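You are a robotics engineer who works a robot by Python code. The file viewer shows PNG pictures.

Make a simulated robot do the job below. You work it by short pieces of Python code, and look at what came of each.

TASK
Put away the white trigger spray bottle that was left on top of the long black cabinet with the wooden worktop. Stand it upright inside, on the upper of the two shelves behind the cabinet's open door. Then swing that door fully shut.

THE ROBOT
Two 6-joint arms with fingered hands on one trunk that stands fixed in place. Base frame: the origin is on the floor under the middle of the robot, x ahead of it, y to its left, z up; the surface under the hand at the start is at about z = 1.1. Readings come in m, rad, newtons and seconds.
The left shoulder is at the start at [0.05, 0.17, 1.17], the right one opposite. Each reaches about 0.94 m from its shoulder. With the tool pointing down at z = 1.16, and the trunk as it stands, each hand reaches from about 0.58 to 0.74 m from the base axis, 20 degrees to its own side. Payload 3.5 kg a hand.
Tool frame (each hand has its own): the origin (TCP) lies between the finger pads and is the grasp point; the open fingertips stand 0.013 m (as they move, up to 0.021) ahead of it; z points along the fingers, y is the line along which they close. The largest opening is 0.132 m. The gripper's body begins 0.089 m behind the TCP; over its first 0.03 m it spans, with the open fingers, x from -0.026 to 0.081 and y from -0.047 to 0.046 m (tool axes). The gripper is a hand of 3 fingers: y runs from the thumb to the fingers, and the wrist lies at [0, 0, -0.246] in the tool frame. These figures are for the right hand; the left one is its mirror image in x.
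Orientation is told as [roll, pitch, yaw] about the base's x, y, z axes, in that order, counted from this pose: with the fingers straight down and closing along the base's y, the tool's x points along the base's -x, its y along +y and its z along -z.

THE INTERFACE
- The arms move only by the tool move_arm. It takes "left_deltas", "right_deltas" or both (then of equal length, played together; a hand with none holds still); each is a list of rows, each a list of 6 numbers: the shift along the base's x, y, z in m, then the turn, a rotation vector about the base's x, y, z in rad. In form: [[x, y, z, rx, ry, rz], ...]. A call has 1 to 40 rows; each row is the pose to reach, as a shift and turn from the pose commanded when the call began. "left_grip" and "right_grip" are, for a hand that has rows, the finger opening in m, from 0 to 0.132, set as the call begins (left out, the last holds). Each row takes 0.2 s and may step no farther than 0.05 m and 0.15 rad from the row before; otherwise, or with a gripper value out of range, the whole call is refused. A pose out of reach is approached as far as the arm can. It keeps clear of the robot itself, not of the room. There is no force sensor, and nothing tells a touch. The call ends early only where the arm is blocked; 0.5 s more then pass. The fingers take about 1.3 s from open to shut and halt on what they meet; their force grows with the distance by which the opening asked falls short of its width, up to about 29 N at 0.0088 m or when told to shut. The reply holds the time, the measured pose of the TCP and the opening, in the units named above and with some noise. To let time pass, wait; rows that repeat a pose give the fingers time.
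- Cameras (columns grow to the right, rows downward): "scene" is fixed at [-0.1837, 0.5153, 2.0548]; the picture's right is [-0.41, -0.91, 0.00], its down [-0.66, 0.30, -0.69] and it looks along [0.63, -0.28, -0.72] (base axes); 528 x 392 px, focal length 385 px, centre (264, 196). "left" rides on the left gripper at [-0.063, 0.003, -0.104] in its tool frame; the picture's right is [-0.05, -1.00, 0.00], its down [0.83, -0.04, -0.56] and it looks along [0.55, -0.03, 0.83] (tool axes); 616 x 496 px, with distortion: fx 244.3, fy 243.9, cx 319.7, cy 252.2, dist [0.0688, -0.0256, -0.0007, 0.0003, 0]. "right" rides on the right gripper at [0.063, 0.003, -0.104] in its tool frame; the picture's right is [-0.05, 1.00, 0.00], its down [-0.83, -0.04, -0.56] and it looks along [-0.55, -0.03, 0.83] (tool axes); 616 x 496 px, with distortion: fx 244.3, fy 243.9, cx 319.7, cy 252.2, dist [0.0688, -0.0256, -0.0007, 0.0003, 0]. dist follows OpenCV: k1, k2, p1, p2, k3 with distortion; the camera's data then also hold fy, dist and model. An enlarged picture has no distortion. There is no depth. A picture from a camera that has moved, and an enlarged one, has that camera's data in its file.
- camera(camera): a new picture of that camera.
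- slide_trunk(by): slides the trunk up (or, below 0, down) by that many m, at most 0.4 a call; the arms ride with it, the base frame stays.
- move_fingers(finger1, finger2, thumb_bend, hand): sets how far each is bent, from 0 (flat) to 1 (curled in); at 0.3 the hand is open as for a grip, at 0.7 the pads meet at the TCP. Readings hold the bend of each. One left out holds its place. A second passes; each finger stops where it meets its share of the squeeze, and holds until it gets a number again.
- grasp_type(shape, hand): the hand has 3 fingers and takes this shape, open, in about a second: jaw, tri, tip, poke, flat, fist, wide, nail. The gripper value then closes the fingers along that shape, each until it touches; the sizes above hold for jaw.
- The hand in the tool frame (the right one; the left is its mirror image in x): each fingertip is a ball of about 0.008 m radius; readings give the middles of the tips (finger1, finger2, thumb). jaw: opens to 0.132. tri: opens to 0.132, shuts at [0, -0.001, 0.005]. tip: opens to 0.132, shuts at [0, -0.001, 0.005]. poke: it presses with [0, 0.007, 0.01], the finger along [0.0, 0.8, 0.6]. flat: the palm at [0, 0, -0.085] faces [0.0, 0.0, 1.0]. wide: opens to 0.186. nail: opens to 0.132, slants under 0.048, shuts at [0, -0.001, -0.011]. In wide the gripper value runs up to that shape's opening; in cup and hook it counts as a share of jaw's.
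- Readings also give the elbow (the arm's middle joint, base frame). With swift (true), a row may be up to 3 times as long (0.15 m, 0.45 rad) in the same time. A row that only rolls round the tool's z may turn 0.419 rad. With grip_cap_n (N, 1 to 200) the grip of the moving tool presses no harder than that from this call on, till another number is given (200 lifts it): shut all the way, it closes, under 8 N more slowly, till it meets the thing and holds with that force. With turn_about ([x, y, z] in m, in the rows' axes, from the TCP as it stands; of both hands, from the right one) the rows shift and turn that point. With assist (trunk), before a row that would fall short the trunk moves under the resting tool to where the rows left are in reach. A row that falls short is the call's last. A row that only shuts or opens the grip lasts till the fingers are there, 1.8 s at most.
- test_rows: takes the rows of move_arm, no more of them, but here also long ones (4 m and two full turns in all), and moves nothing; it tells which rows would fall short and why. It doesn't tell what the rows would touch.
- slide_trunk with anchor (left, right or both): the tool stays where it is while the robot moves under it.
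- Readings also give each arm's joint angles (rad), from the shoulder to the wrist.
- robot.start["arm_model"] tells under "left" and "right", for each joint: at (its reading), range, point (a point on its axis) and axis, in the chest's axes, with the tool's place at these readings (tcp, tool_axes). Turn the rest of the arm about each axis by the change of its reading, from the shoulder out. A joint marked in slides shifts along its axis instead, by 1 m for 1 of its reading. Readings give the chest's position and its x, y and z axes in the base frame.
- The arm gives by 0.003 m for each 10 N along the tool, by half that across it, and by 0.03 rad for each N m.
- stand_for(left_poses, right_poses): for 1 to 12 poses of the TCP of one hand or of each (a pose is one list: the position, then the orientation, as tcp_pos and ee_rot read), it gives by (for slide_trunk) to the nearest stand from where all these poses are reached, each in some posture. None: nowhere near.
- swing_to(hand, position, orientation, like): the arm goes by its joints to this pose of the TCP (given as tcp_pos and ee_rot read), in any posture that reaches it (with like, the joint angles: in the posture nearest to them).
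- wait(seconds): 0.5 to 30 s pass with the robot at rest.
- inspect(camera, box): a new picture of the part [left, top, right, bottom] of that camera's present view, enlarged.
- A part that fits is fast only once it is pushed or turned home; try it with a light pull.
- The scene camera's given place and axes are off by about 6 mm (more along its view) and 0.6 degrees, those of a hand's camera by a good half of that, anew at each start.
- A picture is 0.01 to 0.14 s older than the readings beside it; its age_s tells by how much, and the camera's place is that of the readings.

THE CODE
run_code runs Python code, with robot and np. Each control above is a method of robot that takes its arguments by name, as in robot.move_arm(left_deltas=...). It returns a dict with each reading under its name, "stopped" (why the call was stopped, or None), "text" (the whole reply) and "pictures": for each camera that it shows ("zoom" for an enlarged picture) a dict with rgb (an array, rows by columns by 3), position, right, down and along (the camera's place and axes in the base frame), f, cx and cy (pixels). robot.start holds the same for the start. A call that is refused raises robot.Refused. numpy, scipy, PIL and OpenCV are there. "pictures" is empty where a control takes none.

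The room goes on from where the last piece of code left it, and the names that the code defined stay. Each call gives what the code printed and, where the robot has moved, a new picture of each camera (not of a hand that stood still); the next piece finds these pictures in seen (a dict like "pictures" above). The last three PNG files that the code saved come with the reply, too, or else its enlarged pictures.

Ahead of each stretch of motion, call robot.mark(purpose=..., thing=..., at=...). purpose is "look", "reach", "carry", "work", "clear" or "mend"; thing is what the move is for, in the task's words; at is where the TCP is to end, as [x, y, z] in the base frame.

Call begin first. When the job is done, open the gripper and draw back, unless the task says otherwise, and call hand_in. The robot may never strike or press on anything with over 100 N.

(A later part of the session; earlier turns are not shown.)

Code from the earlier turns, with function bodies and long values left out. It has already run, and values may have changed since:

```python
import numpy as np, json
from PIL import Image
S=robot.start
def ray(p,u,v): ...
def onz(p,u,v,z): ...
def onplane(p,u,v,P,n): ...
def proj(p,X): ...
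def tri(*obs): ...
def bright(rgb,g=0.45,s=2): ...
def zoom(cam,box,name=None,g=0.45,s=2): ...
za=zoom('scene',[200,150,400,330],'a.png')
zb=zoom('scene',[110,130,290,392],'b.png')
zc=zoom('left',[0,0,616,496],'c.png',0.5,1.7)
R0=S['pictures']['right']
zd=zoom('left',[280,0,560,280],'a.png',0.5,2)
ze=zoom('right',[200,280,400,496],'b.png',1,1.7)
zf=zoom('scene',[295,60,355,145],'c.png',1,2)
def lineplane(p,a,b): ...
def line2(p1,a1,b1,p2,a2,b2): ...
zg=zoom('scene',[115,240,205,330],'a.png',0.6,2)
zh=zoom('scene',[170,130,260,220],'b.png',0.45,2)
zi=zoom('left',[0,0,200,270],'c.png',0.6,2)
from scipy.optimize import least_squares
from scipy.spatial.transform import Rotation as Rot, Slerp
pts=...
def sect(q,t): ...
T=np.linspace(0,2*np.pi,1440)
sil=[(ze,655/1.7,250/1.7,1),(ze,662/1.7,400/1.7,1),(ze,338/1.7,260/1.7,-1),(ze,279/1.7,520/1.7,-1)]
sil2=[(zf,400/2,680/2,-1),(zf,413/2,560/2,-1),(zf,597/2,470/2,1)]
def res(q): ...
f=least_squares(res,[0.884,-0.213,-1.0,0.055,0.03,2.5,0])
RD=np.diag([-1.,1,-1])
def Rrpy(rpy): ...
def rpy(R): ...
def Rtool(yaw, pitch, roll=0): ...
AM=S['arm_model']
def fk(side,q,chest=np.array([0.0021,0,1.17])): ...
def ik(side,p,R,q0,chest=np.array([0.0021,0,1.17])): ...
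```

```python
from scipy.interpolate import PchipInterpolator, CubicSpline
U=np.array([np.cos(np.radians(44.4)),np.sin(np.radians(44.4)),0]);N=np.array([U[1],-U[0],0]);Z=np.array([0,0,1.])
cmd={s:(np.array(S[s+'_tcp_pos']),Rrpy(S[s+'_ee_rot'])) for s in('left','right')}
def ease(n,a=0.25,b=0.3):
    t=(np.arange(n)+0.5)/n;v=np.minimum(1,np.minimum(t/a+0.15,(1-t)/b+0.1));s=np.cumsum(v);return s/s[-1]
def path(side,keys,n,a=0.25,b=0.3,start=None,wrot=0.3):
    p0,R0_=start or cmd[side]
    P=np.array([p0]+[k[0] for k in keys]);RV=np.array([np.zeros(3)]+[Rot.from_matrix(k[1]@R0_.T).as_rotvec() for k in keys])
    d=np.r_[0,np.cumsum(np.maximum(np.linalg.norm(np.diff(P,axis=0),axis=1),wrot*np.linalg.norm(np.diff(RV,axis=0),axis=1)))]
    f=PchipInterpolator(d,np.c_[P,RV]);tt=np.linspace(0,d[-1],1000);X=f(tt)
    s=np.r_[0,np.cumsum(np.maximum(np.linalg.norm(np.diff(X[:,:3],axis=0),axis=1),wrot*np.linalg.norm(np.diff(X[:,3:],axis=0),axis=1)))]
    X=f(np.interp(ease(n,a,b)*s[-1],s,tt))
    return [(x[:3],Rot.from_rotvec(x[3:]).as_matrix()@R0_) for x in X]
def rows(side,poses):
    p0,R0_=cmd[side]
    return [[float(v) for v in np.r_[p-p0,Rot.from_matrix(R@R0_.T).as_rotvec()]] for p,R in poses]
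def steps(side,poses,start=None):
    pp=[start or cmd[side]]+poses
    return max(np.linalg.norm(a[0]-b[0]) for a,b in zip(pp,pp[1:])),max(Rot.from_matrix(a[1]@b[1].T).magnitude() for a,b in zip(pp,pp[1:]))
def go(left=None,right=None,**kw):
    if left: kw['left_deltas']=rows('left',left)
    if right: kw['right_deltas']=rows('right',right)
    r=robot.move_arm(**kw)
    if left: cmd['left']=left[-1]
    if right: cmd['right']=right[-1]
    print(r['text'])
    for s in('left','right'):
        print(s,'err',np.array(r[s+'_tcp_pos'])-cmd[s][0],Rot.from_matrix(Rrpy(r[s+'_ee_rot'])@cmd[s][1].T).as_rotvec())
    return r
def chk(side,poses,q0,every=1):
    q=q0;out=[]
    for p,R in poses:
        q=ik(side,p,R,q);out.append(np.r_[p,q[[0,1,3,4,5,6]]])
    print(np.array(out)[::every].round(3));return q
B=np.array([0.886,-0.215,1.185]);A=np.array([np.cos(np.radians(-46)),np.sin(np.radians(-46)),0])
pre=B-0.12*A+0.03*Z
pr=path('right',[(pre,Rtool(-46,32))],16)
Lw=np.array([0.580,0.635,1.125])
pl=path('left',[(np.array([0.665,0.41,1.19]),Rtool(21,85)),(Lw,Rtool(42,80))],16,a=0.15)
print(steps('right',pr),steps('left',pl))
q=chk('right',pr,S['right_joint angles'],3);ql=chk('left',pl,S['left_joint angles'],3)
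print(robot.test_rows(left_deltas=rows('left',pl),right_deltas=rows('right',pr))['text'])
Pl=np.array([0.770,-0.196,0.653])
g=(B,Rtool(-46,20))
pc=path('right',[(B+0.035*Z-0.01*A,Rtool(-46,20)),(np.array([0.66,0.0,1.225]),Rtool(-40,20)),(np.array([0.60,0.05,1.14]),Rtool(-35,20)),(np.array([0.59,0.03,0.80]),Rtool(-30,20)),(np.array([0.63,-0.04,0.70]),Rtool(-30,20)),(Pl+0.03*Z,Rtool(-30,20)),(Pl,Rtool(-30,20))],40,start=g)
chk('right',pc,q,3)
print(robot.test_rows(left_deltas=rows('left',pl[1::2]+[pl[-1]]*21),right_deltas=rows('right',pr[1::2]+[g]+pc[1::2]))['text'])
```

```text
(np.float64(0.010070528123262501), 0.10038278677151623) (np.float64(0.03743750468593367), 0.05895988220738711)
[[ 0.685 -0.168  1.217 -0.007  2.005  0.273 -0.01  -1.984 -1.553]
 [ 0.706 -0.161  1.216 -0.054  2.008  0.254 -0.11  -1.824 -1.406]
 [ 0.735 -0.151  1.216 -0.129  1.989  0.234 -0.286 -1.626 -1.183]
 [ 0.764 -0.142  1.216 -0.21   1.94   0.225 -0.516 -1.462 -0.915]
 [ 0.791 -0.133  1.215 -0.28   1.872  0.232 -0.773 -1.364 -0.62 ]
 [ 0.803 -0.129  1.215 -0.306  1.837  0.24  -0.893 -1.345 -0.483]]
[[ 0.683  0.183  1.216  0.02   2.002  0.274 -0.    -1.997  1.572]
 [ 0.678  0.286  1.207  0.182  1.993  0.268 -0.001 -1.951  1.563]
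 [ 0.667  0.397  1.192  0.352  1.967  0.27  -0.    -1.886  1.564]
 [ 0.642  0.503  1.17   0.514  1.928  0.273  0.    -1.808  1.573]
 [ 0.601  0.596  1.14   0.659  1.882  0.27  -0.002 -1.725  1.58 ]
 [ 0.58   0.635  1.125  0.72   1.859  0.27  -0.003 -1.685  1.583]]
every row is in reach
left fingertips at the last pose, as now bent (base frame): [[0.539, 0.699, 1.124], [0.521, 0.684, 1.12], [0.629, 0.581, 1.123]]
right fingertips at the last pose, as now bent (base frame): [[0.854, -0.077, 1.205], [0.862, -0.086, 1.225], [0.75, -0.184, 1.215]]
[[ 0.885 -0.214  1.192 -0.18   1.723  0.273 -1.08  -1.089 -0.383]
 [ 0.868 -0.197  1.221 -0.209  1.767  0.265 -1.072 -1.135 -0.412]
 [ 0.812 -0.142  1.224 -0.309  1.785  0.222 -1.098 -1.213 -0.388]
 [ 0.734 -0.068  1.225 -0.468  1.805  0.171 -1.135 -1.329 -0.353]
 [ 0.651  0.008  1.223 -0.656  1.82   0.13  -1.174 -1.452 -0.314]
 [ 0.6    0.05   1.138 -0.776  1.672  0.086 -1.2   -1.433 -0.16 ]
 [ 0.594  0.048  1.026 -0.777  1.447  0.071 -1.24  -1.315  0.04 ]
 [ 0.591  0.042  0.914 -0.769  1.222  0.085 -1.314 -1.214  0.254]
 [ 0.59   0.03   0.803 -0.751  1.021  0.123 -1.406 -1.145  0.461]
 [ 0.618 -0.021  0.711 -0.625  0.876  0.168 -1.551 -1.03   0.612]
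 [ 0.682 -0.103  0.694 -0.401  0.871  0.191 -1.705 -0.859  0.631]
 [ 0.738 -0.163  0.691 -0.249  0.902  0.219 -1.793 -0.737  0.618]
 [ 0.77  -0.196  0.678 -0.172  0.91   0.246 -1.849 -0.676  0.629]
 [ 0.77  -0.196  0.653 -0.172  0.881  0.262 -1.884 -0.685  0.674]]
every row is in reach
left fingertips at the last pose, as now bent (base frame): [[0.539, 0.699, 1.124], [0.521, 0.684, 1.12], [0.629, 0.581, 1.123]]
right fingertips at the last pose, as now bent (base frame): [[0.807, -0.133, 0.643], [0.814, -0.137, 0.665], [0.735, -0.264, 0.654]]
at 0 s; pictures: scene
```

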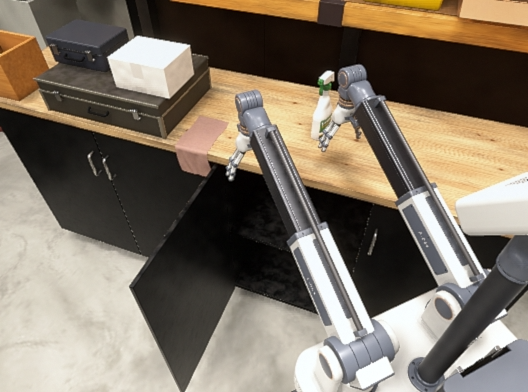

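```python
robot.mark(purpose='reach',thing='white trigger spray bottle',at=[float(v) for v in pre])
r1=go(left=pl,right=pr,left_grip=0.0)
```

```text
t: 4.5
left_tcp_pos: [0.5774, 0.635, 1.1265]
left_ee_rot: [0.003, -0.172, 0.724]
left_opening: 0.0191
left_shape: jaw
left_bend: [0.65, 0.65, 0.63]
left_fingertips: [[-0.0124, 0.0173, 0.005], [0.0118, 0.0162, 0.0051], [0.0004, -0.0204, 0.0049]]
left_joint angles: [0.721, 1.866, 0.0, 0.269, -0.003, -1.693, 1.576]
left_elbow: [0.4715, 0.5407, 1.342]
right_tcp_pos: [0.8017, -0.1298, 1.2188]
right_ee_rot: [-0.005, -1.017, -0.795]
right_opening: 0.1318
right_shape: jaw
right_bend: [0.3, 0.3, 0.3]
right_fingertips: [[0.0114, 0.0743, 0.005], [-0.0114, 0.0738, 0.0045], [0.0003, -0.0746, 0.0035]]
right_joint angles: [-0.304, 1.845, 0.0, 0.237, -0.894, -1.344, -0.49]
right_elbow: [0.5641, -0.008, 1.3241]
left joints allow a turn about the tool's z of: [4.538, -1.396]
right joints allow a turn about the tool's z of: [3.491, -2.443]
trunk travel left (down, up): [-0.655, 0.055]
chest position: [0.0012, 0.0005, 1.1699]
chest axes: [[1.0, 0.0, -0.0011], [0.0, 1.0, -0.0007], [0.0011, 0.0007, 1.0]]
left err [-0.0026  0.      0.0015] [ 0.0005  0.0039 -0.0085]
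right err [-0.0009 -0.0011  0.0038] [-0.0052 -0.0014  0.0036]
at 5 s; pictures: scene, right, left
```

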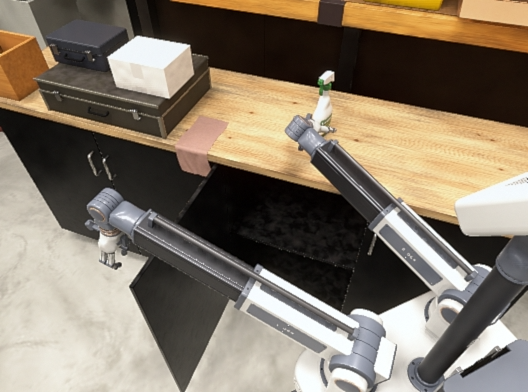

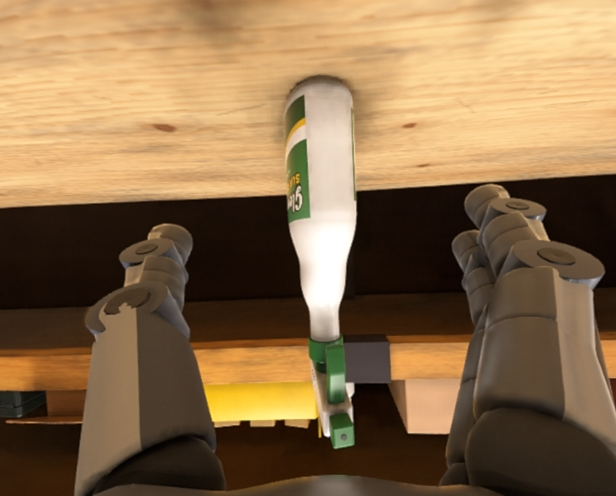

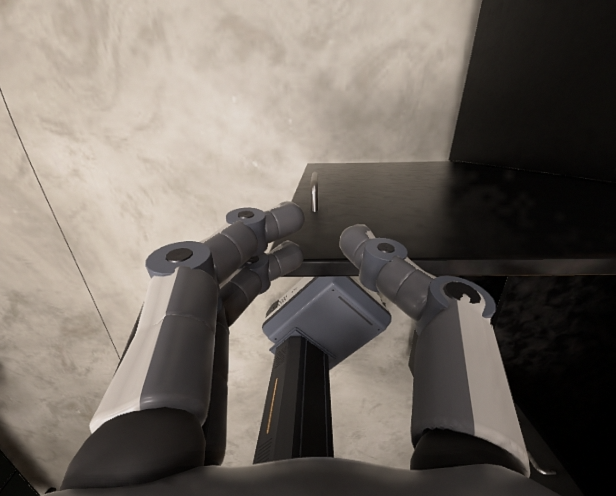

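```python
R1=seen['right'];L1=seen['left'];sc1=seen['scene']
zj=zoom('right',[230,60,430,260],'a.png',1,2)
zk=zoom('scene',[200,150,400,330],'b.png',0.42,2)
zl=zoom('left',[270,130,616,400],'c.png',0.45,2)
for p in (R1,zj,zk,zl): print({a:b for a,b in p.items() if a!='rgb'},p['rgb'].shape)
```

```text
{'position': array([ 0.7199, -0.0422,  1.2182]), 'right': array([0.7367, 0.6751, 0.0394]), 'down': array([-0.0518, -0.0017,  0.9987]), 'along': array([ 0.6741, -0.7378,  0.0338]), 'f': 244.3, 'cx': 319.7, 'cy': 252.2, 'fy': 243.9, 'dist': array([ 0.0688, -0.0256, -0.0007,  0.0003,  0.    ]), 'model': 'radial', 'age_s': 0.034} (496, 616, 3)
{'position': array([ 0.72  , -0.0424,  1.2183]), 'right': array([0.7367, 0.6752, 0.0395]), 'down': array([-0.0518, -0.0018,  0.9987]), 'along': array([ 0.6742, -0.7377,  0.0338]), 'f': 629.6, 'cx': 282.2, 'cy': 480.2, 'age_s': 0.033} (500, 616, 3)
{'position': array([-0.1837,  0.5153,  2.0548]), 'right': array([-0.411 , -0.9116,  0.    ]), 'down': array([-0.6602,  0.2976, -0.6896]), 'along': array([ 0.6287, -0.2834, -0.7242]), 'f': 837.6, 'cx': 185.6, 'cy': 100.2, 'age_s': 0.066} (392, 528, 3)
{'position': array([0.6099, 0.6664, 1.2404]), 'right': array([ 0.7015, -0.7127,  0.0076]), 'down': array([-0.6538, -0.6392,  0.405 ]), 'along': array([-0.2837, -0.289 , -0.9143]), 'f': 451.2, 'cx': 91.4, 'cy': 227.3, 'age_s': 0.054} (500, 616, 3)
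at 5 s; pictures: a.png, b.png, c.png
```

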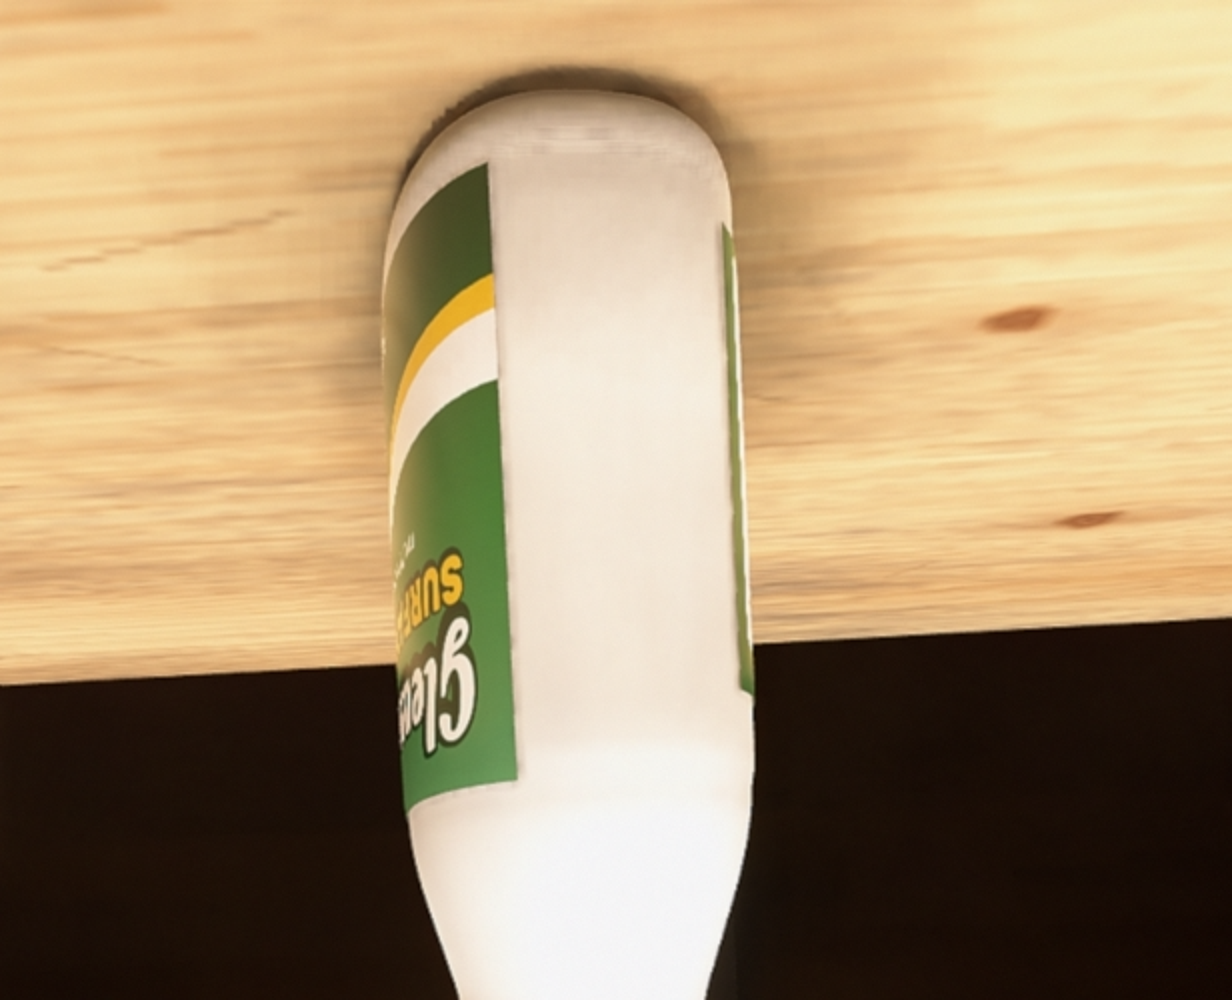

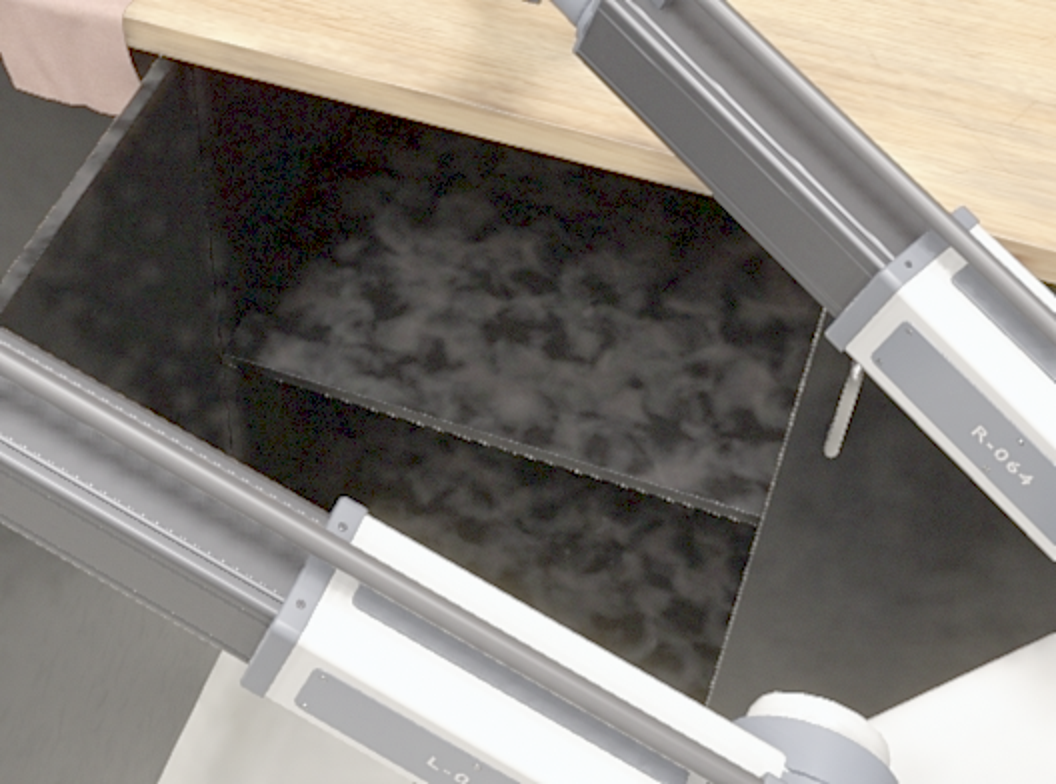

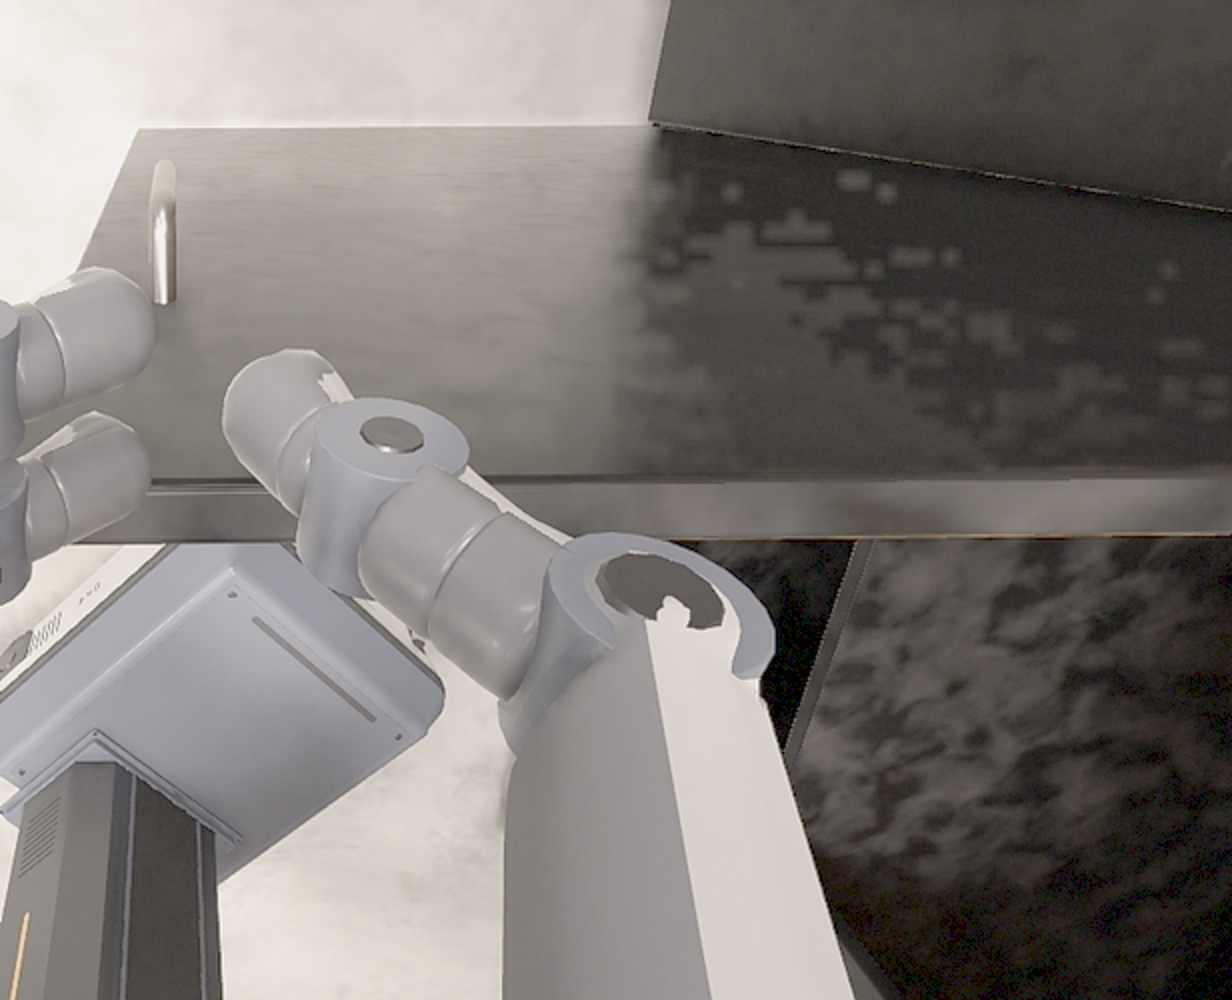

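```python
def corr(p,e):
    M=np.array([p['right'],p['down'],p['along']]).T
    M2=M@Rot.from_rotvec(e[3:]).as_matrix();q=dict(p)
    q['position']=p['position']+M@e[:3];q['right'],q['down'],q['along']=M2.T;return q
camid={'s':0,'r':1,'l':2}
def O(c,p,u,v,s=1):
    o,d=ray(p,u/s,v/s);M=np.array([p['right'],p['down'],p['along']]).T
    return (camid[c],o,M,np.linalg.solve(M,d))
PTS={'TL':[O('s',zf,487,562,2),O('r',ze,587,410,1.7),O('r',zj,517,779,2)],
'BL':[O('s',zf,468,727,2),O('r',ze,590,114,1.7),O('r',zj,488,162,2)],
'Y':[O('s',zf,472,696,2),O('r',ze,590,161,1.7),O('r',zj,494,290,2)],
'kA':[O('r',ze,983,530,1.7),O('r',zj,1018,319,2)],
'kB':[O('r',R0,187,270),O('r',R1,164,128),O('s',zf,816,741,2)],
'hN':[O('s',za,862,345,2),O('l',zd,1008,899,2)],
'dbi':[O('s',zb,636,468,2),O('l',zd,248,58,2)],
}
# lines along U: name -> observations
LU={'shelf':[O('s',zk,240,356,2),O('s',zk,488,431,2),O('s',zk,750,512,2),O('l',zd,376,0,2),O('l',zd,748,628,2),O('l',zl,874,543,2),O('l',zl,800,755,2)],
'wlow':[O('s',za,130,47,2),O('s',za,950,258,2),O('s',zk,700,194,2),O('l',zd,660,0,2),O('l',zd,1125,1000,2)],
'wup':[O('s',za,130,20,2),O('s',za,940,225,2),O('l',zd,762,0,2),O('l',zd,1175,990,2),O('r',R0,386,0),O('r',R0,457,103)],
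'wback':[O('s',zf,0,170,2),O('s',zf,470,260,2),O('r',zj,0,686,2),O('r',zj,1230,618,2),O('r',ze,190,593,1.7),O('r',ze,750,771,1.7)],
'bot':[O('s',za,248,579,2),O('s',za,603,703,2),O('l',zd,262,25,2),O('l',zd,582,517,2)]}
LD={'dti':[O('s',zg,300,415,2),O('s',zg,585,0,2),O('s',zh,565,293,2),O('l',zi,408,0,2),O('l',zi,0,925,2),O('l',zl,120,543,2),O('l',zl,1230,535,2)],
'dto':[O('s',zg,258,403,2),O('s',zg,538,0,2),O('s',zh,533,286,2),O('l',zi,300,0,2),O('l',zi,0,750,2),O('l',zl,160,484,2),O('l',zl,1230,472,2)]}
def cray(ob,E):
    c,o,M,d=ob;e=E[c];return o+M@e[:3],M@Rot.from_rotvec(e[3:]).apply(d)
pn=list(PTS);ln=list(LU);dn=list(LD)
x0=np.r_[np.zeros(18),np.radians(44.4),np.radians(-45),np.array([[.84,-.18,1.2],[.84,-.18,1.1],[.84,-.18,1.12],[1,-.2,1.1],[.77,-.33,1.1],[.48,-.26,.9],[.95,.19,.06]]).ravel(),[.55,.565,.5,1.05,.5,1.09,1.1,1.09,.55,.06],[.8,1.05,.82,1.05]]
def unpack(x):
    return x[:18].reshape(3,6),x[18],x[19],x[20:41].reshape(7,3),x[41:51].reshape(5,2),x[51:55].reshape(2,2)
def resid(x):
    E,a,b,P,Lq,Dq=unpack(x);r=[]
    r+=list(E[0]/np.array([.004,.004,.008,.007,.007,.007]))+list(E[1]/np.array([.002,.002,.004,.004,.004,.004]))+list(E[2]/np.array([.002,.002,.004,.004,.004,.004]))
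    for k,X in zip(pn,P):
        for ob in PTS[k]:
            o,d=cray(ob,E);v=X-o;r+=list(np.cross(v/np.linalg.norm(v),d)/(0.0012 if ob[0]==0 else 0.003))
    for names,Ls,Q,ang,nn in((ln,LU,Lq,a,np.array([np.sin(a),-np.cos(a),0])),(dn,LD,Dq,b,np.array([-np.sin(b),np.cos(b),0]))):
        t=np.array([np.cos(ang),np.sin(ang),0])
        for k,(h,z) in zip(names,Q):
            X=h*nn+z*Z
            for ob in Ls[k]:
                o,d=cray(ob,E);m=np.cross(X-o,t);m/=np.linalg.norm(m);r.append(m@d/(0.0012 if ob[0]==0 else 0.003)/(2 if k=='wup' else 1))
    r+=[(P[3,2]-P[4,2])/.0005,(P[3,2]-Lq[3,1])/.001,(P[3,2]-Lq[2,1]-0.001)/.002,(Dq[0,1]-Dq[1,1])/.0005]
    r+=list((P[0,:2]-P[1,:2])/.001)
    return np.array(r)
fb=least_squares(resid,x0,loss='soft_l1');E,a_,b_,P_,Lq,Dq=unpack(fb.x)
print(E,np.degrees([a_,b_]));print(dict(zip(pn,P_)));print(dict(zip(ln,Lq)),dict(zip(dn,Dq)));print(fb.fun.round(1))
sd=np.sqrt(np.diag(np.linalg.inv(fb.jac.T@fb.jac)));print(unpack(sd)[3:])
```

```text
[[ 0.0017 -0.0016 -0.0021  0.0042 -0.002   0.0046]
 [-0.0004  0.0003  0.0033  0.0009 -0.0012  0.0062]
 [-0.0001  0.0003 -0.0013 -0.0026  0.0021  0.0007]] [ 44.5851 -45.0807]
{'TL': array([ 0.8405, -0.1835,  1.1983]), 'BL': array([ 0.8404, -0.1835,  1.111 ]), 'Y': array([ 0.8401, -0.1833,  1.129 ]), 'kA': array([ 0.9684, -0.1688,  1.1018]), 'kB': array([ 0.7809, -0.3228,  1.1017]), 'hN': array([ 0.4866, -0.2594,  0.9024]), 'dbi': array([0.9412, 0.1914, 0.0999])}
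{'shelf': array([0.55  , 0.5765]), 'wlow': array([0.4963, 1.0638]), 'wup': array([0.4958, 1.1002]), 'wback': array([1.1076, 1.1015]), 'bot': array([0.5521, 0.0833])} {'dti': array([0.8002, 1.0618]), 'dto': array([0.8155, 1.0619])}
[  0.4  -0.4  -0.3   0.6  -0.3   0.7  -0.2   0.2   0.8   0.2  -0.3   1.5
  -0.    0.2  -0.3  -0.6   0.5   0.2   0.4   0.3   0.2  -0.1  -0.4  -0.1
   0.1   0.1  -0.1  -0.2  -0.4   0.    0.1   0.4   0.1  -0.1  -0.1   0.
   0.    0.   -0.   -0.    0.4  -0.   -0.1  -0.2   0.1  45.3 -50.2  72.9
  -0.7   0.1  -1.6  -0.1  -0.   -0.1   0.6   0.    0.2  -0.    0.2  -0.2
   0.    0.    0.   -0.    0.    0.   -0.3   0.2  -0.2   0.6  -0.2   0.1
   0.    0.4   0.   -0.1  -0.   -0.5  -0.1  -0.4   0.4  -0.    0.1  -0.1
  -0.8  -0.5   0.4  -0.    0.3  -0.3   0.1   0.   -0.4  -0.8   0.6  -0.1
   0.6  -0.5  -0.    0.    0.3  -0.    0.   -0.3   0.4  -0.4   0.6  -0.1
  -0.6  -0.1   0.2   0.1   0.2  -0.2   0.2   0.3   0.3  -0.1   0.1  -0. ]
(array([[0.0011, 0.0019, 0.0017],
       [0.0012, 0.0019, 0.0022],
       [0.0015, 0.002 , 0.0021],
       [0.0046, 0.0034, 0.0025],
       [0.0012, 0.0025, 0.0025],
       [0.0028, 0.0036, 0.0047],
       [0.0092, 0.0045, 0.0184]]), array([[0.0048, 0.0077],
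       [0.0036, 0.0041],
       [0.0025, 0.0027],
       [0.0057, 0.0027],
       [0.0071, 0.0168]]), array([[0.0021, 0.0034],
       [0.0021, 0.0034]]))
at 5 s; pictures: none, as the robot has not moved
```

```python
PTS['kB']=PTS['kB'][:2]
fb=least_squares(resid,fb.x,loss='soft_l1');E,a_,b_,P_,Lq,Dq=unpack(fb.x)
print(E,np.degrees([a_,b_]));print(dict(zip(pn,P_)));print(dict(zip(ln,Lq)),dict(zip(dn,Dq)),abs(fb.fun).max())
zeC,zjC,zfC,R1C=corr(ze,E[1]),corr(zj,E[1]),corr(zf,E[0]),corr(R1,E[1])
sil=[(zeC,655/1.7,250/1.7,1),(zeC,662/1.7,400/1.7,1),(zeC,338/1.7,260/1.7,-1),(zeC,279/1.7,520/1.7,-1),(zjC,383/2,350/2,-1),(zjC,399/2,700/2,-1),(zjC,738/2,300/2,1),(zjC,754/2,660/2,1),(zfC,400/2,680/2,-1),(zfC,413/2,560/2,-1),(zfC,597/2,470/2,1)];sil2=[]
pts=np.array([onz(zeC,u/1.7,v/1.7,P_[0,2])[:2] for u,v in [(587,410),(540,409),(500,414),(450,428),(400,447),(350,470),(310,492)]])
f=least_squares(res,f.x);print(f.x,np.degrees(f.x[2]),f.fun)
print('nozzle',tri((zfC,485/2,211/2),(R1C,344,438)),'trigger tip',tri((zfC,489/2,328/2),(R1C,337,401))) 
print('neck',tri((zfC,538/2,290/2),(R1C,325,338)))
Aq=np.array([np.cos(f.x[2]),np.sin(f.x[2]),0]);Cq=np.array([f.x[0],f.x[1],1.1])
for u,v in [(754,700),(752,790),(735,900),(710,995)]: print(onplane(zjC,u/2,v/2,Cq-0.01*Aq,Aq))
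```

```text
[[ 0.0016 -0.0016 -0.0025  0.0041 -0.0019  0.0047]
 [-0.0004  0.0004  0.0034  0.0006 -0.001   0.006 ]
 [ 0.      0.0003 -0.0013 -0.0025  0.002   0.0008]] [ 44.5811 -45.0866]
{'TL': array([ 0.8405, -0.1835,  1.1985]), 'BL': array([ 0.8404, -0.1835,  1.1112]), 'Y': array([ 0.8401, -0.1832,  1.1292]), 'kA': array([ 0.968 , -0.1686,  1.1022]), 'kB': array([ 0.781 , -0.3224,  1.102 ]), 'hN': array([ 0.4866, -0.2597,  0.9022]), 'dbi': array([0.9415, 0.1913, 0.0992])}
{'shelf': array([0.5502, 0.5762]), 'wlow': array([0.4964, 1.0636]), 'wup': array([0.4959, 1.1004]), 'wback': array([1.1071, 1.1019]), 'bot': array([0.5523, 0.0825])} {'dti': array([0.8003, 1.0619]), 'dto': array([0.8156, 1.0619])} 72.80610624509504
[ 0.8809 -0.2166 -0.9975  0.054   0.0288  2.5669 -0.    ] -57.15070324161029 [ 0.0001  0.      0.0003  0.      0.0003  0.0008  0.001  -0.0002  0.0001
  0.0008 -0.0005  0.0006  0.0009 -0.0002 -0.0005 -0.0003 -0.0005 -0.0001
  0.0008 -0.    ]
nozzle (array([ 0.8477, -0.1671,  1.358 ]), [0.0005, 0.0005]) trigger tip (array([ 0.8306, -0.1597,  1.3199]), [0.0038, 0.0038])
neck (array([ 0.869 , -0.208 ,  1.3032]), [0.0025, 0.0025])
[ 0.9035 -0.1901  1.1808]
[ 0.9026 -0.1907  1.197 ]
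[ 0.8992 -0.1929  1.2168]
[ 0.8946 -0.1959  1.2338]
at 5 s; pictures: none, as the robot has not moved
```

```python
print(onz(zeC,983/1.7,530/1.7,1.102),onz(zjC,1018/2,319/2,1.102),onz(zjC,1090/2,520/2,1.102))
B=np.array([0.8815,-0.2168,1.183]);off=np.array([-0.0009,-0.0011,0.003])
Rg=Rtool(-47,20)
pg=path('right',[(B-off-0.05*A+0.006*Z,Rtool(-46.5,23)),(B-off,Rg)],8,a=0.25,b=0.5)
print(steps('right',pg));t=robot.test_rows(right_deltas=rows('right',pg))['text'];print(t)
if 'every row is in reach' in t:
    robot.mark(purpose='reach',thing='white trigger spray bottle',at=[float(v) for v in B])
    r2=go(right=pg,right_grip=0.11)
    r3=go(right=[cmd['right']],right_grip=0.0)
```

```text
[ 1.1324 -0.0208  1.102 ] [ 0.9681 -0.1704  1.102 ] [ 1.1153 -0.2239  1.102 ]
(np.float64(0.021896197092847285), 0.047838863274398465)
every row is in reach
right fingertips at the last pose, as now bent (base frame): [[0.936, -0.167, 1.17], [0.942, -0.173, 1.192], [0.829, -0.271, 1.181]]
t: 7.0
left_tcp_pos: [0.5775, 0.635, 1.1266]
left_ee_rot: [0.003, -0.172, 0.724]
left_opening: 0.0
left_shape: jaw
left_bend: [0.73, 0.73, 0.7]
left_fingertips: [[-0.0118, 0.0004, 0.0042], [0.0126, 0.001, 0.0034], [0.0002, -0.0018, 0.0015]]
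left_joint angles: [0.721, 1.866, 0.0, 0.269, -0.003, -1.693, 1.574]
left_elbow: [0.4715, 0.5407, 1.342]
right_tcp_pos: [0.8828, -0.2174, 1.1821]
right_ee_rot: [-0.006, -1.222, -0.814]
right_opening: 0.1089
right_shape: jaw
right_bend: [0.37, 0.37, 0.38]
right_fingertips: [[0.0126, 0.0623, 0.0051], [-0.0118, 0.0629, 0.005], [0.0003, -0.0633, 0.0035]]
right_joint angles: [-0.18, 1.712, 0.0, 0.271, -1.094, -1.096, -0.363]
right_elbow: [0.6246, -0.0641, 1.254]
right joints allow a turn about the tool's z of: [3.316, -2.618]
trunk travel left (down, up): [-0.655, 0.055]
chest position: [0.0012, 0.0004, 1.1699]
chest axes: [[1.0, 0.0, -0.0012], [0.0, 1.0, -0.0007], [0.0012, 0.0007, 1.0]]
left err [-0.0025  0.      0.0016] [ 0.0005  0.0039 -0.0085]
right err [ 0.0004 -0.0017  0.0021] [-0.0016  0.0013  0.0007]
t: 10.7
left_tcp_pos: [0.5776, 0.6348, 1.1266]
left_ee_rot: [0.003, -0.172, 0.724]
left_opening: 0.0
left_shape: jaw
left_bend: [0.73, 0.73, 0.7]
left_fingertips: [[-0.0118, 0.0004, 0.0042], [0.0126, 0.001, 0.0034], [0.0002, -0.0018, 0.0015]]
left_joint angles: [0.721, 1.866, 0.0, 0.269, -0.003, -1.693, 1.576]
left_elbow: [0.4715, 0.5407, 1.342]
right_tcp_pos: [0.8828, -0.2178, 1.1821]
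right_ee_rot: [-0.005, -1.222, -0.816]
right_opening: 0.0501
right_shape: jaw
right_bend: [0.56, 0.57, 0.53]
right_fingertips: [[0.012, 0.0318, 0.0058], [-0.0115, 0.0308, 0.0046], [-0.0002, -0.0352, 0.0037]]
right_joint angles: [-0.18, 1.714, 0.0, 0.271, -1.094, -1.098, -0.363]
right_elbow: [0.6246, -0.0641, 1.254]
right joints allow a turn about the tool's z of: [3.316, -2.618]
trunk travel left (down, up): [-0.655, 0.055]
chest position: [0.0013, 0.0002, 1.1699]
chest axes: [[1.0, 0.0, -0.0012], [0.0, 1.0, -0.0006], [0.0012, 0.0006, 1.0]]
left err [-0.0024 -0.0002  0.0016] [ 0.0005  0.0039 -0.0085]
right err [ 0.0004 -0.0021  0.0021] [-0.0014  0.0011 -0.0004]
at 11 s; pictures: scene, right, left
```

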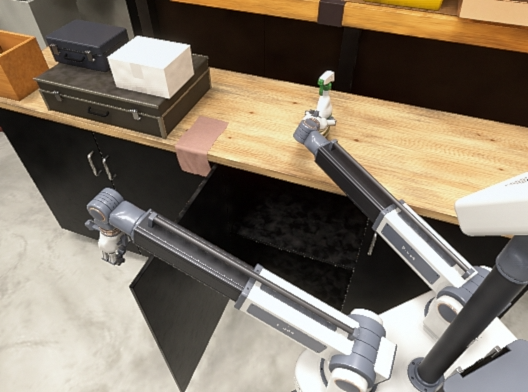

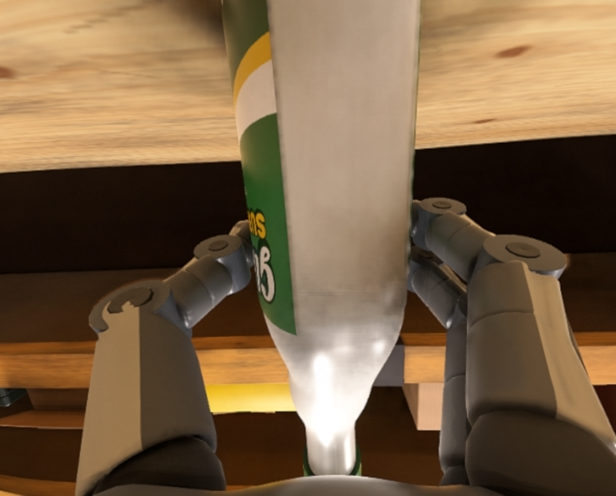

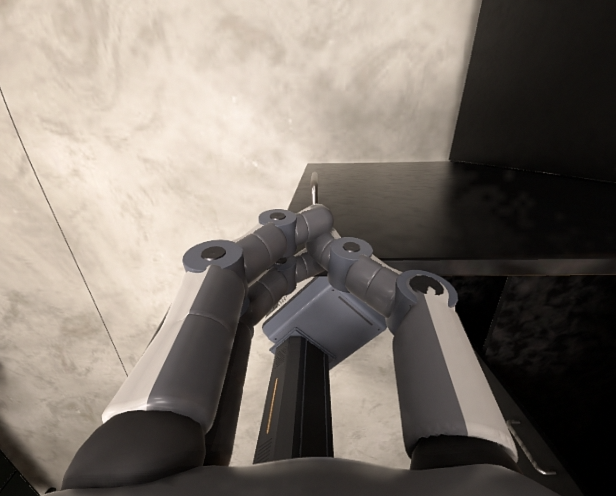

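```python
R3=seen['right'];G=(np.array(r3['right_tcp_pos']),Rrpy(r3['right_ee_rot']))
Image.fromarray(R3['rgb']).save('/tmp/R3.png')
c0=cmd['right'][0]
pu=path('right',[(c0+0.025*Z-0.008*A,Rg),(c0+0.045*Z-0.10*A,Rtool(-45,20))],8,a=0.4,b=0.35)
print(steps('right',pu));t=robot.test_rows(right_deltas=rows('right',pu))['text'];print(t)
if 'every row is in reach' in t:
    robot.mark(purpose='carry',thing='white trigger spray bottle',at=[float(v) for v in pu[-1][0]])
    r4=go(right=pu)
```

```text
(np.float64(0.02122274099650884), 0.009113881247028647)
every row is in reach
right fingertips at the last pose, as now bent (base frame): [[0.835, -0.123, 1.215], [0.84, -0.13, 1.237], [0.789, -0.173, 1.226]]
t: 15.0
left_tcp_pos: [0.5777, 0.635, 1.1265]
left_ee_rot: [0.003, -0.172, 0.724]
left_opening: 0.0
left_shape: jaw
left_bend: [0.73, 0.73, 0.7]
left_fingertips: [[-0.0118, 0.0004, 0.0042], [0.0126, 0.001, 0.0034], [0.0002, -0.0018, 0.0015]]
left_joint angles: [0.723, 1.868, 0.0, 0.269, -0.003, -1.693, 1.574]
left_elbow: [0.4715, 0.5407, 1.342]
right_tcp_pos: [0.8121, -0.1435, 1.2283]
right_ee_rot: [-0.012, -1.223, -0.775]
right_opening: 0.0501
right_shape: jaw
right_bend: [0.56, 0.57, 0.53]
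right_fingertips: [[0.012, 0.0318, 0.0058], [-0.0115, 0.0308, 0.0046], [-0.0002, -0.0352, 0.0037]]
right_joint angles: [-0.307, 1.796, 0.0, 0.222, -1.098, -1.216, -0.398]
right_elbow: [0.5555, -0.0094, 1.2907]
right joints allow a turn about the tool's z of: [3.316, -2.618]
trunk travel left (down, up): [-0.655, 0.055]
chest position: [0.002, 0.0015, 1.1689]
chest axes: [[1.0, 0.0, -0.0017], [0.0, 1.0, -0.0007], [0.0017, 0.0007, 1.0]]
left err [-0.0023  0.      0.0015] [ 0.0005  0.0039 -0.0085]
right err [-0.0008  0.0003  0.0033] [-0.0038  0.002  -0.0009]
at 15 s; pictures: scene, right, R3.png
```

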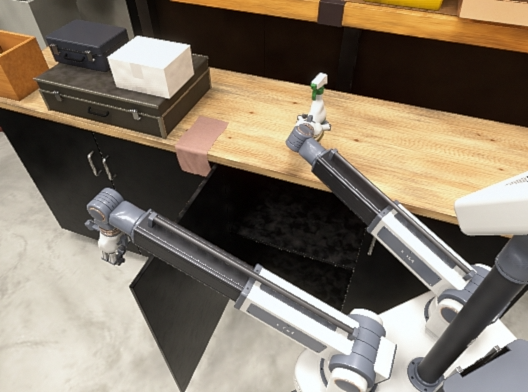

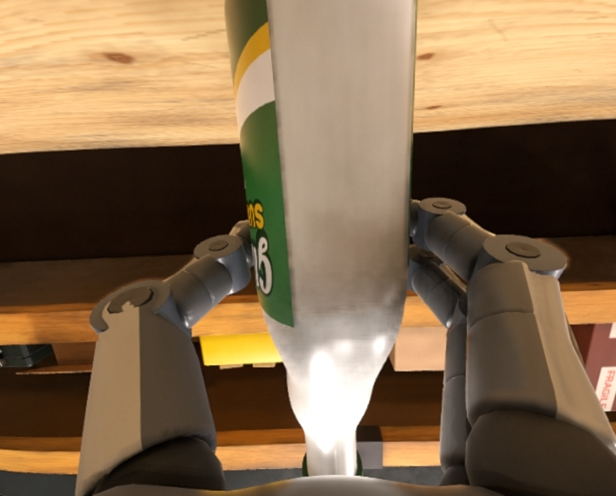

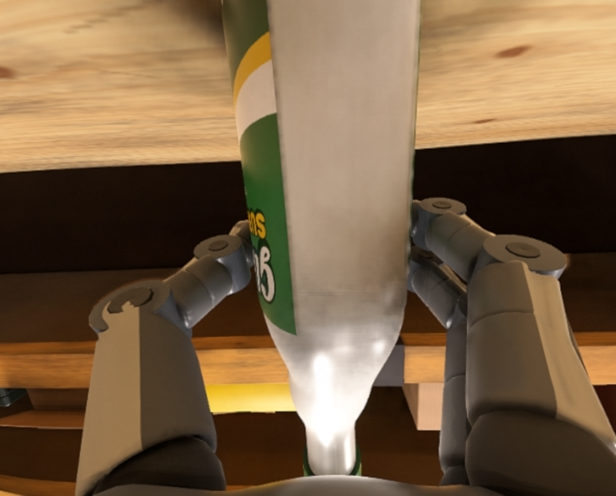

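```python
R4=seen['right']
U=np.array([np.cos(a_),np.sin(a_),0]);N=np.array([U[1],-U[0],0])
def C(u,n,z): return u*U+n*N+z*Z
def unC(P): return np.array([P@U,P@N,P[2]])
print(unC(cmd['right'][0]),unC(np.array([0.517,-0.242,0])),unC(P_[6]))
pc=path('right',[(C(0.465,0.47,1.228),Rtool(-41,20)),(C(0.46,0.40,1.205),Rtool(-38,20)),(C(0.455,0.378,1.12),Rtool(-35,20)),(C(0.445,0.385,0.82),Rtool(-31,20)),(C(0.44,0.41,0.735),Rtool(-30,20)),(C(0.435,0.455,0.71),Rtool(-30,20))],28,a=0.15,b=0.2)
print(steps('right',pc));print(np.array([unC(p) for p,R in pc]))
t=robot.test_rows(right_deltas=rows('right',pc))['text'];print(t)
if 'every row is in reach' in t:
    robot.mark(purpose='carry',thing='white trigger spray bottle',at=[float(v) for v in pc[-1][0]])
    r5=go(right=pc)
```

```text
[0.4781 0.673  1.225 ] [0.1984 0.5353 0.    ] [0.8049 0.5245 0.0992]
(np.float64(0.03343083834421468), 0.028654761386702542)
[[0.4776 0.664  1.2254]
 [0.4765 0.6471 1.226 ]
 [0.475  0.6223 1.2267]
 [0.4729 0.5895 1.2274]
 [0.4708 0.5561 1.2278]
 [0.4686 0.5228 1.2279]
 [0.4663 0.4894 1.228 ]
 [0.4641 0.4561 1.2269]
 [0.4622 0.4238 1.2187]
 [0.4594 0.3968 1.2005]
 [0.4568 0.385  1.1694]
 [0.4554 0.3791 1.1365]
 [0.4548 0.3778 1.1031]
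 [0.4542 0.3777 1.0697]
 [0.4535 0.3779 1.0363]
 [0.4526 0.3783 1.0029]
 [0.4516 0.379  0.9695]
 [0.4504 0.3799 0.9361]
 [0.4491 0.381  0.9027]
 [0.4476 0.3824 0.8693]
 [0.4459 0.3841 0.836 ]
 [0.4441 0.3868 0.8027]
 [0.4426 0.3942 0.7702]
 [0.4408 0.4055 0.7423]
 [0.4385 0.4214 0.7246]
 [0.4368 0.4375 0.7161]
 [0.4356 0.449  0.7118]
 [0.435  0.455  0.71  ]]
every row is in reach
right fingertips at the last pose, as now bent (base frame): [[0.645, 0.008, 0.7], [0.651, 0.002, 0.722], [0.614, -0.053, 0.711]]
t: 23.1
left_tcp_pos: [0.5785, 0.6351, 1.1251]
left_ee_rot: [0.003, -0.172, 0.724]
left_opening: 0.0
left_shape: jaw
left_bend: [0.73, 0.73, 0.7]
left_fingertips: [[-0.0118, 0.0004, 0.0042], [0.0126, 0.001, 0.0034], [0.0002, -0.0018, 0.0015]]
left_joint angles: [0.721, 1.866, 0.0, 0.269, -0.003, -1.693, 1.576]
left_elbow: [0.475, 0.5406, 1.3425]
right_tcp_pos: [0.6272, -0.0202, 0.7126]
right_ee_rot: [-0.005, -1.22, -0.517]
right_opening: 0.0501
right_shape: jaw
right_bend: [0.56, 0.57, 0.53]
right_fingertips: [[0.012, 0.0318, 0.0058], [-0.0115, 0.0308, 0.0046], [-0.0002, -0.0352, 0.0037]]
right_joint angles: [-0.614, 0.89, 0.0, 0.171, -1.553, -1.021, 0.597]
right_elbow: [0.3624, 0.0482, 0.8609]
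right joints allow a turn about the tool's z of: [2.269, -3.491]
trunk travel left (down, up): [-0.655, 0.055]
chest position: [0.0015, 0.0017, 1.1689]
chest axes: [[1.0, 0.0, -0.0013], [0.0, 1.0, -0.0008], [0.0013, 0.0008, 1.0]]
left err [-0.0015  0.0001  0.0001] [ 0.0005  0.0039 -0.0085]
right err [-0.002  -0.0015  0.0026] [-0.0006  0.0024  0.0019]
at 23 s; pictures: scene, right
```

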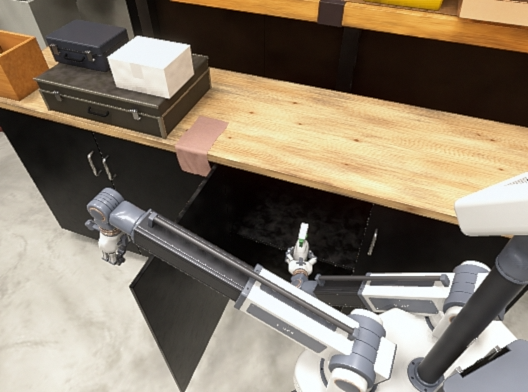

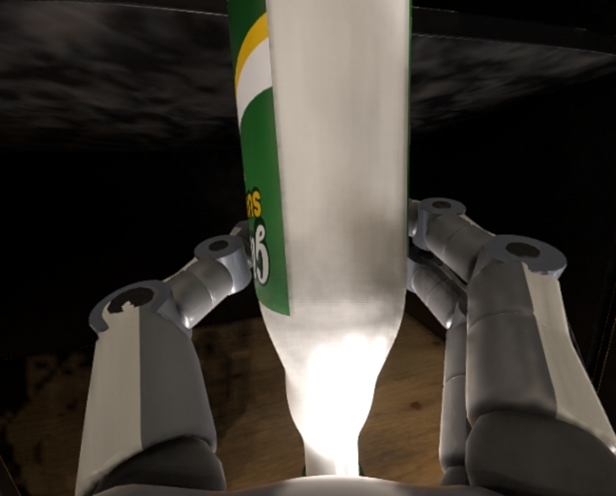

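```python
R5=seen['right']
ims=[bright(p['rgb'][:,200:440],0.8,2) for p in (R3,R4,R5)]
W=Image.new('RGB',(480*3,992));[W.paste(im,(480*i,0)) for i,im in enumerate(ims)];W.save('a.png')
R5b=robot.camera(camera='right')['pictures']['right'];bright(R5b['rgb'],0.4,2).save('b.png')
zm=zoom('scene',[265,210,335,290],'c.png',0.7,2)
```

```text
at 26 s; pictures: a.png, b.png, c.png
```

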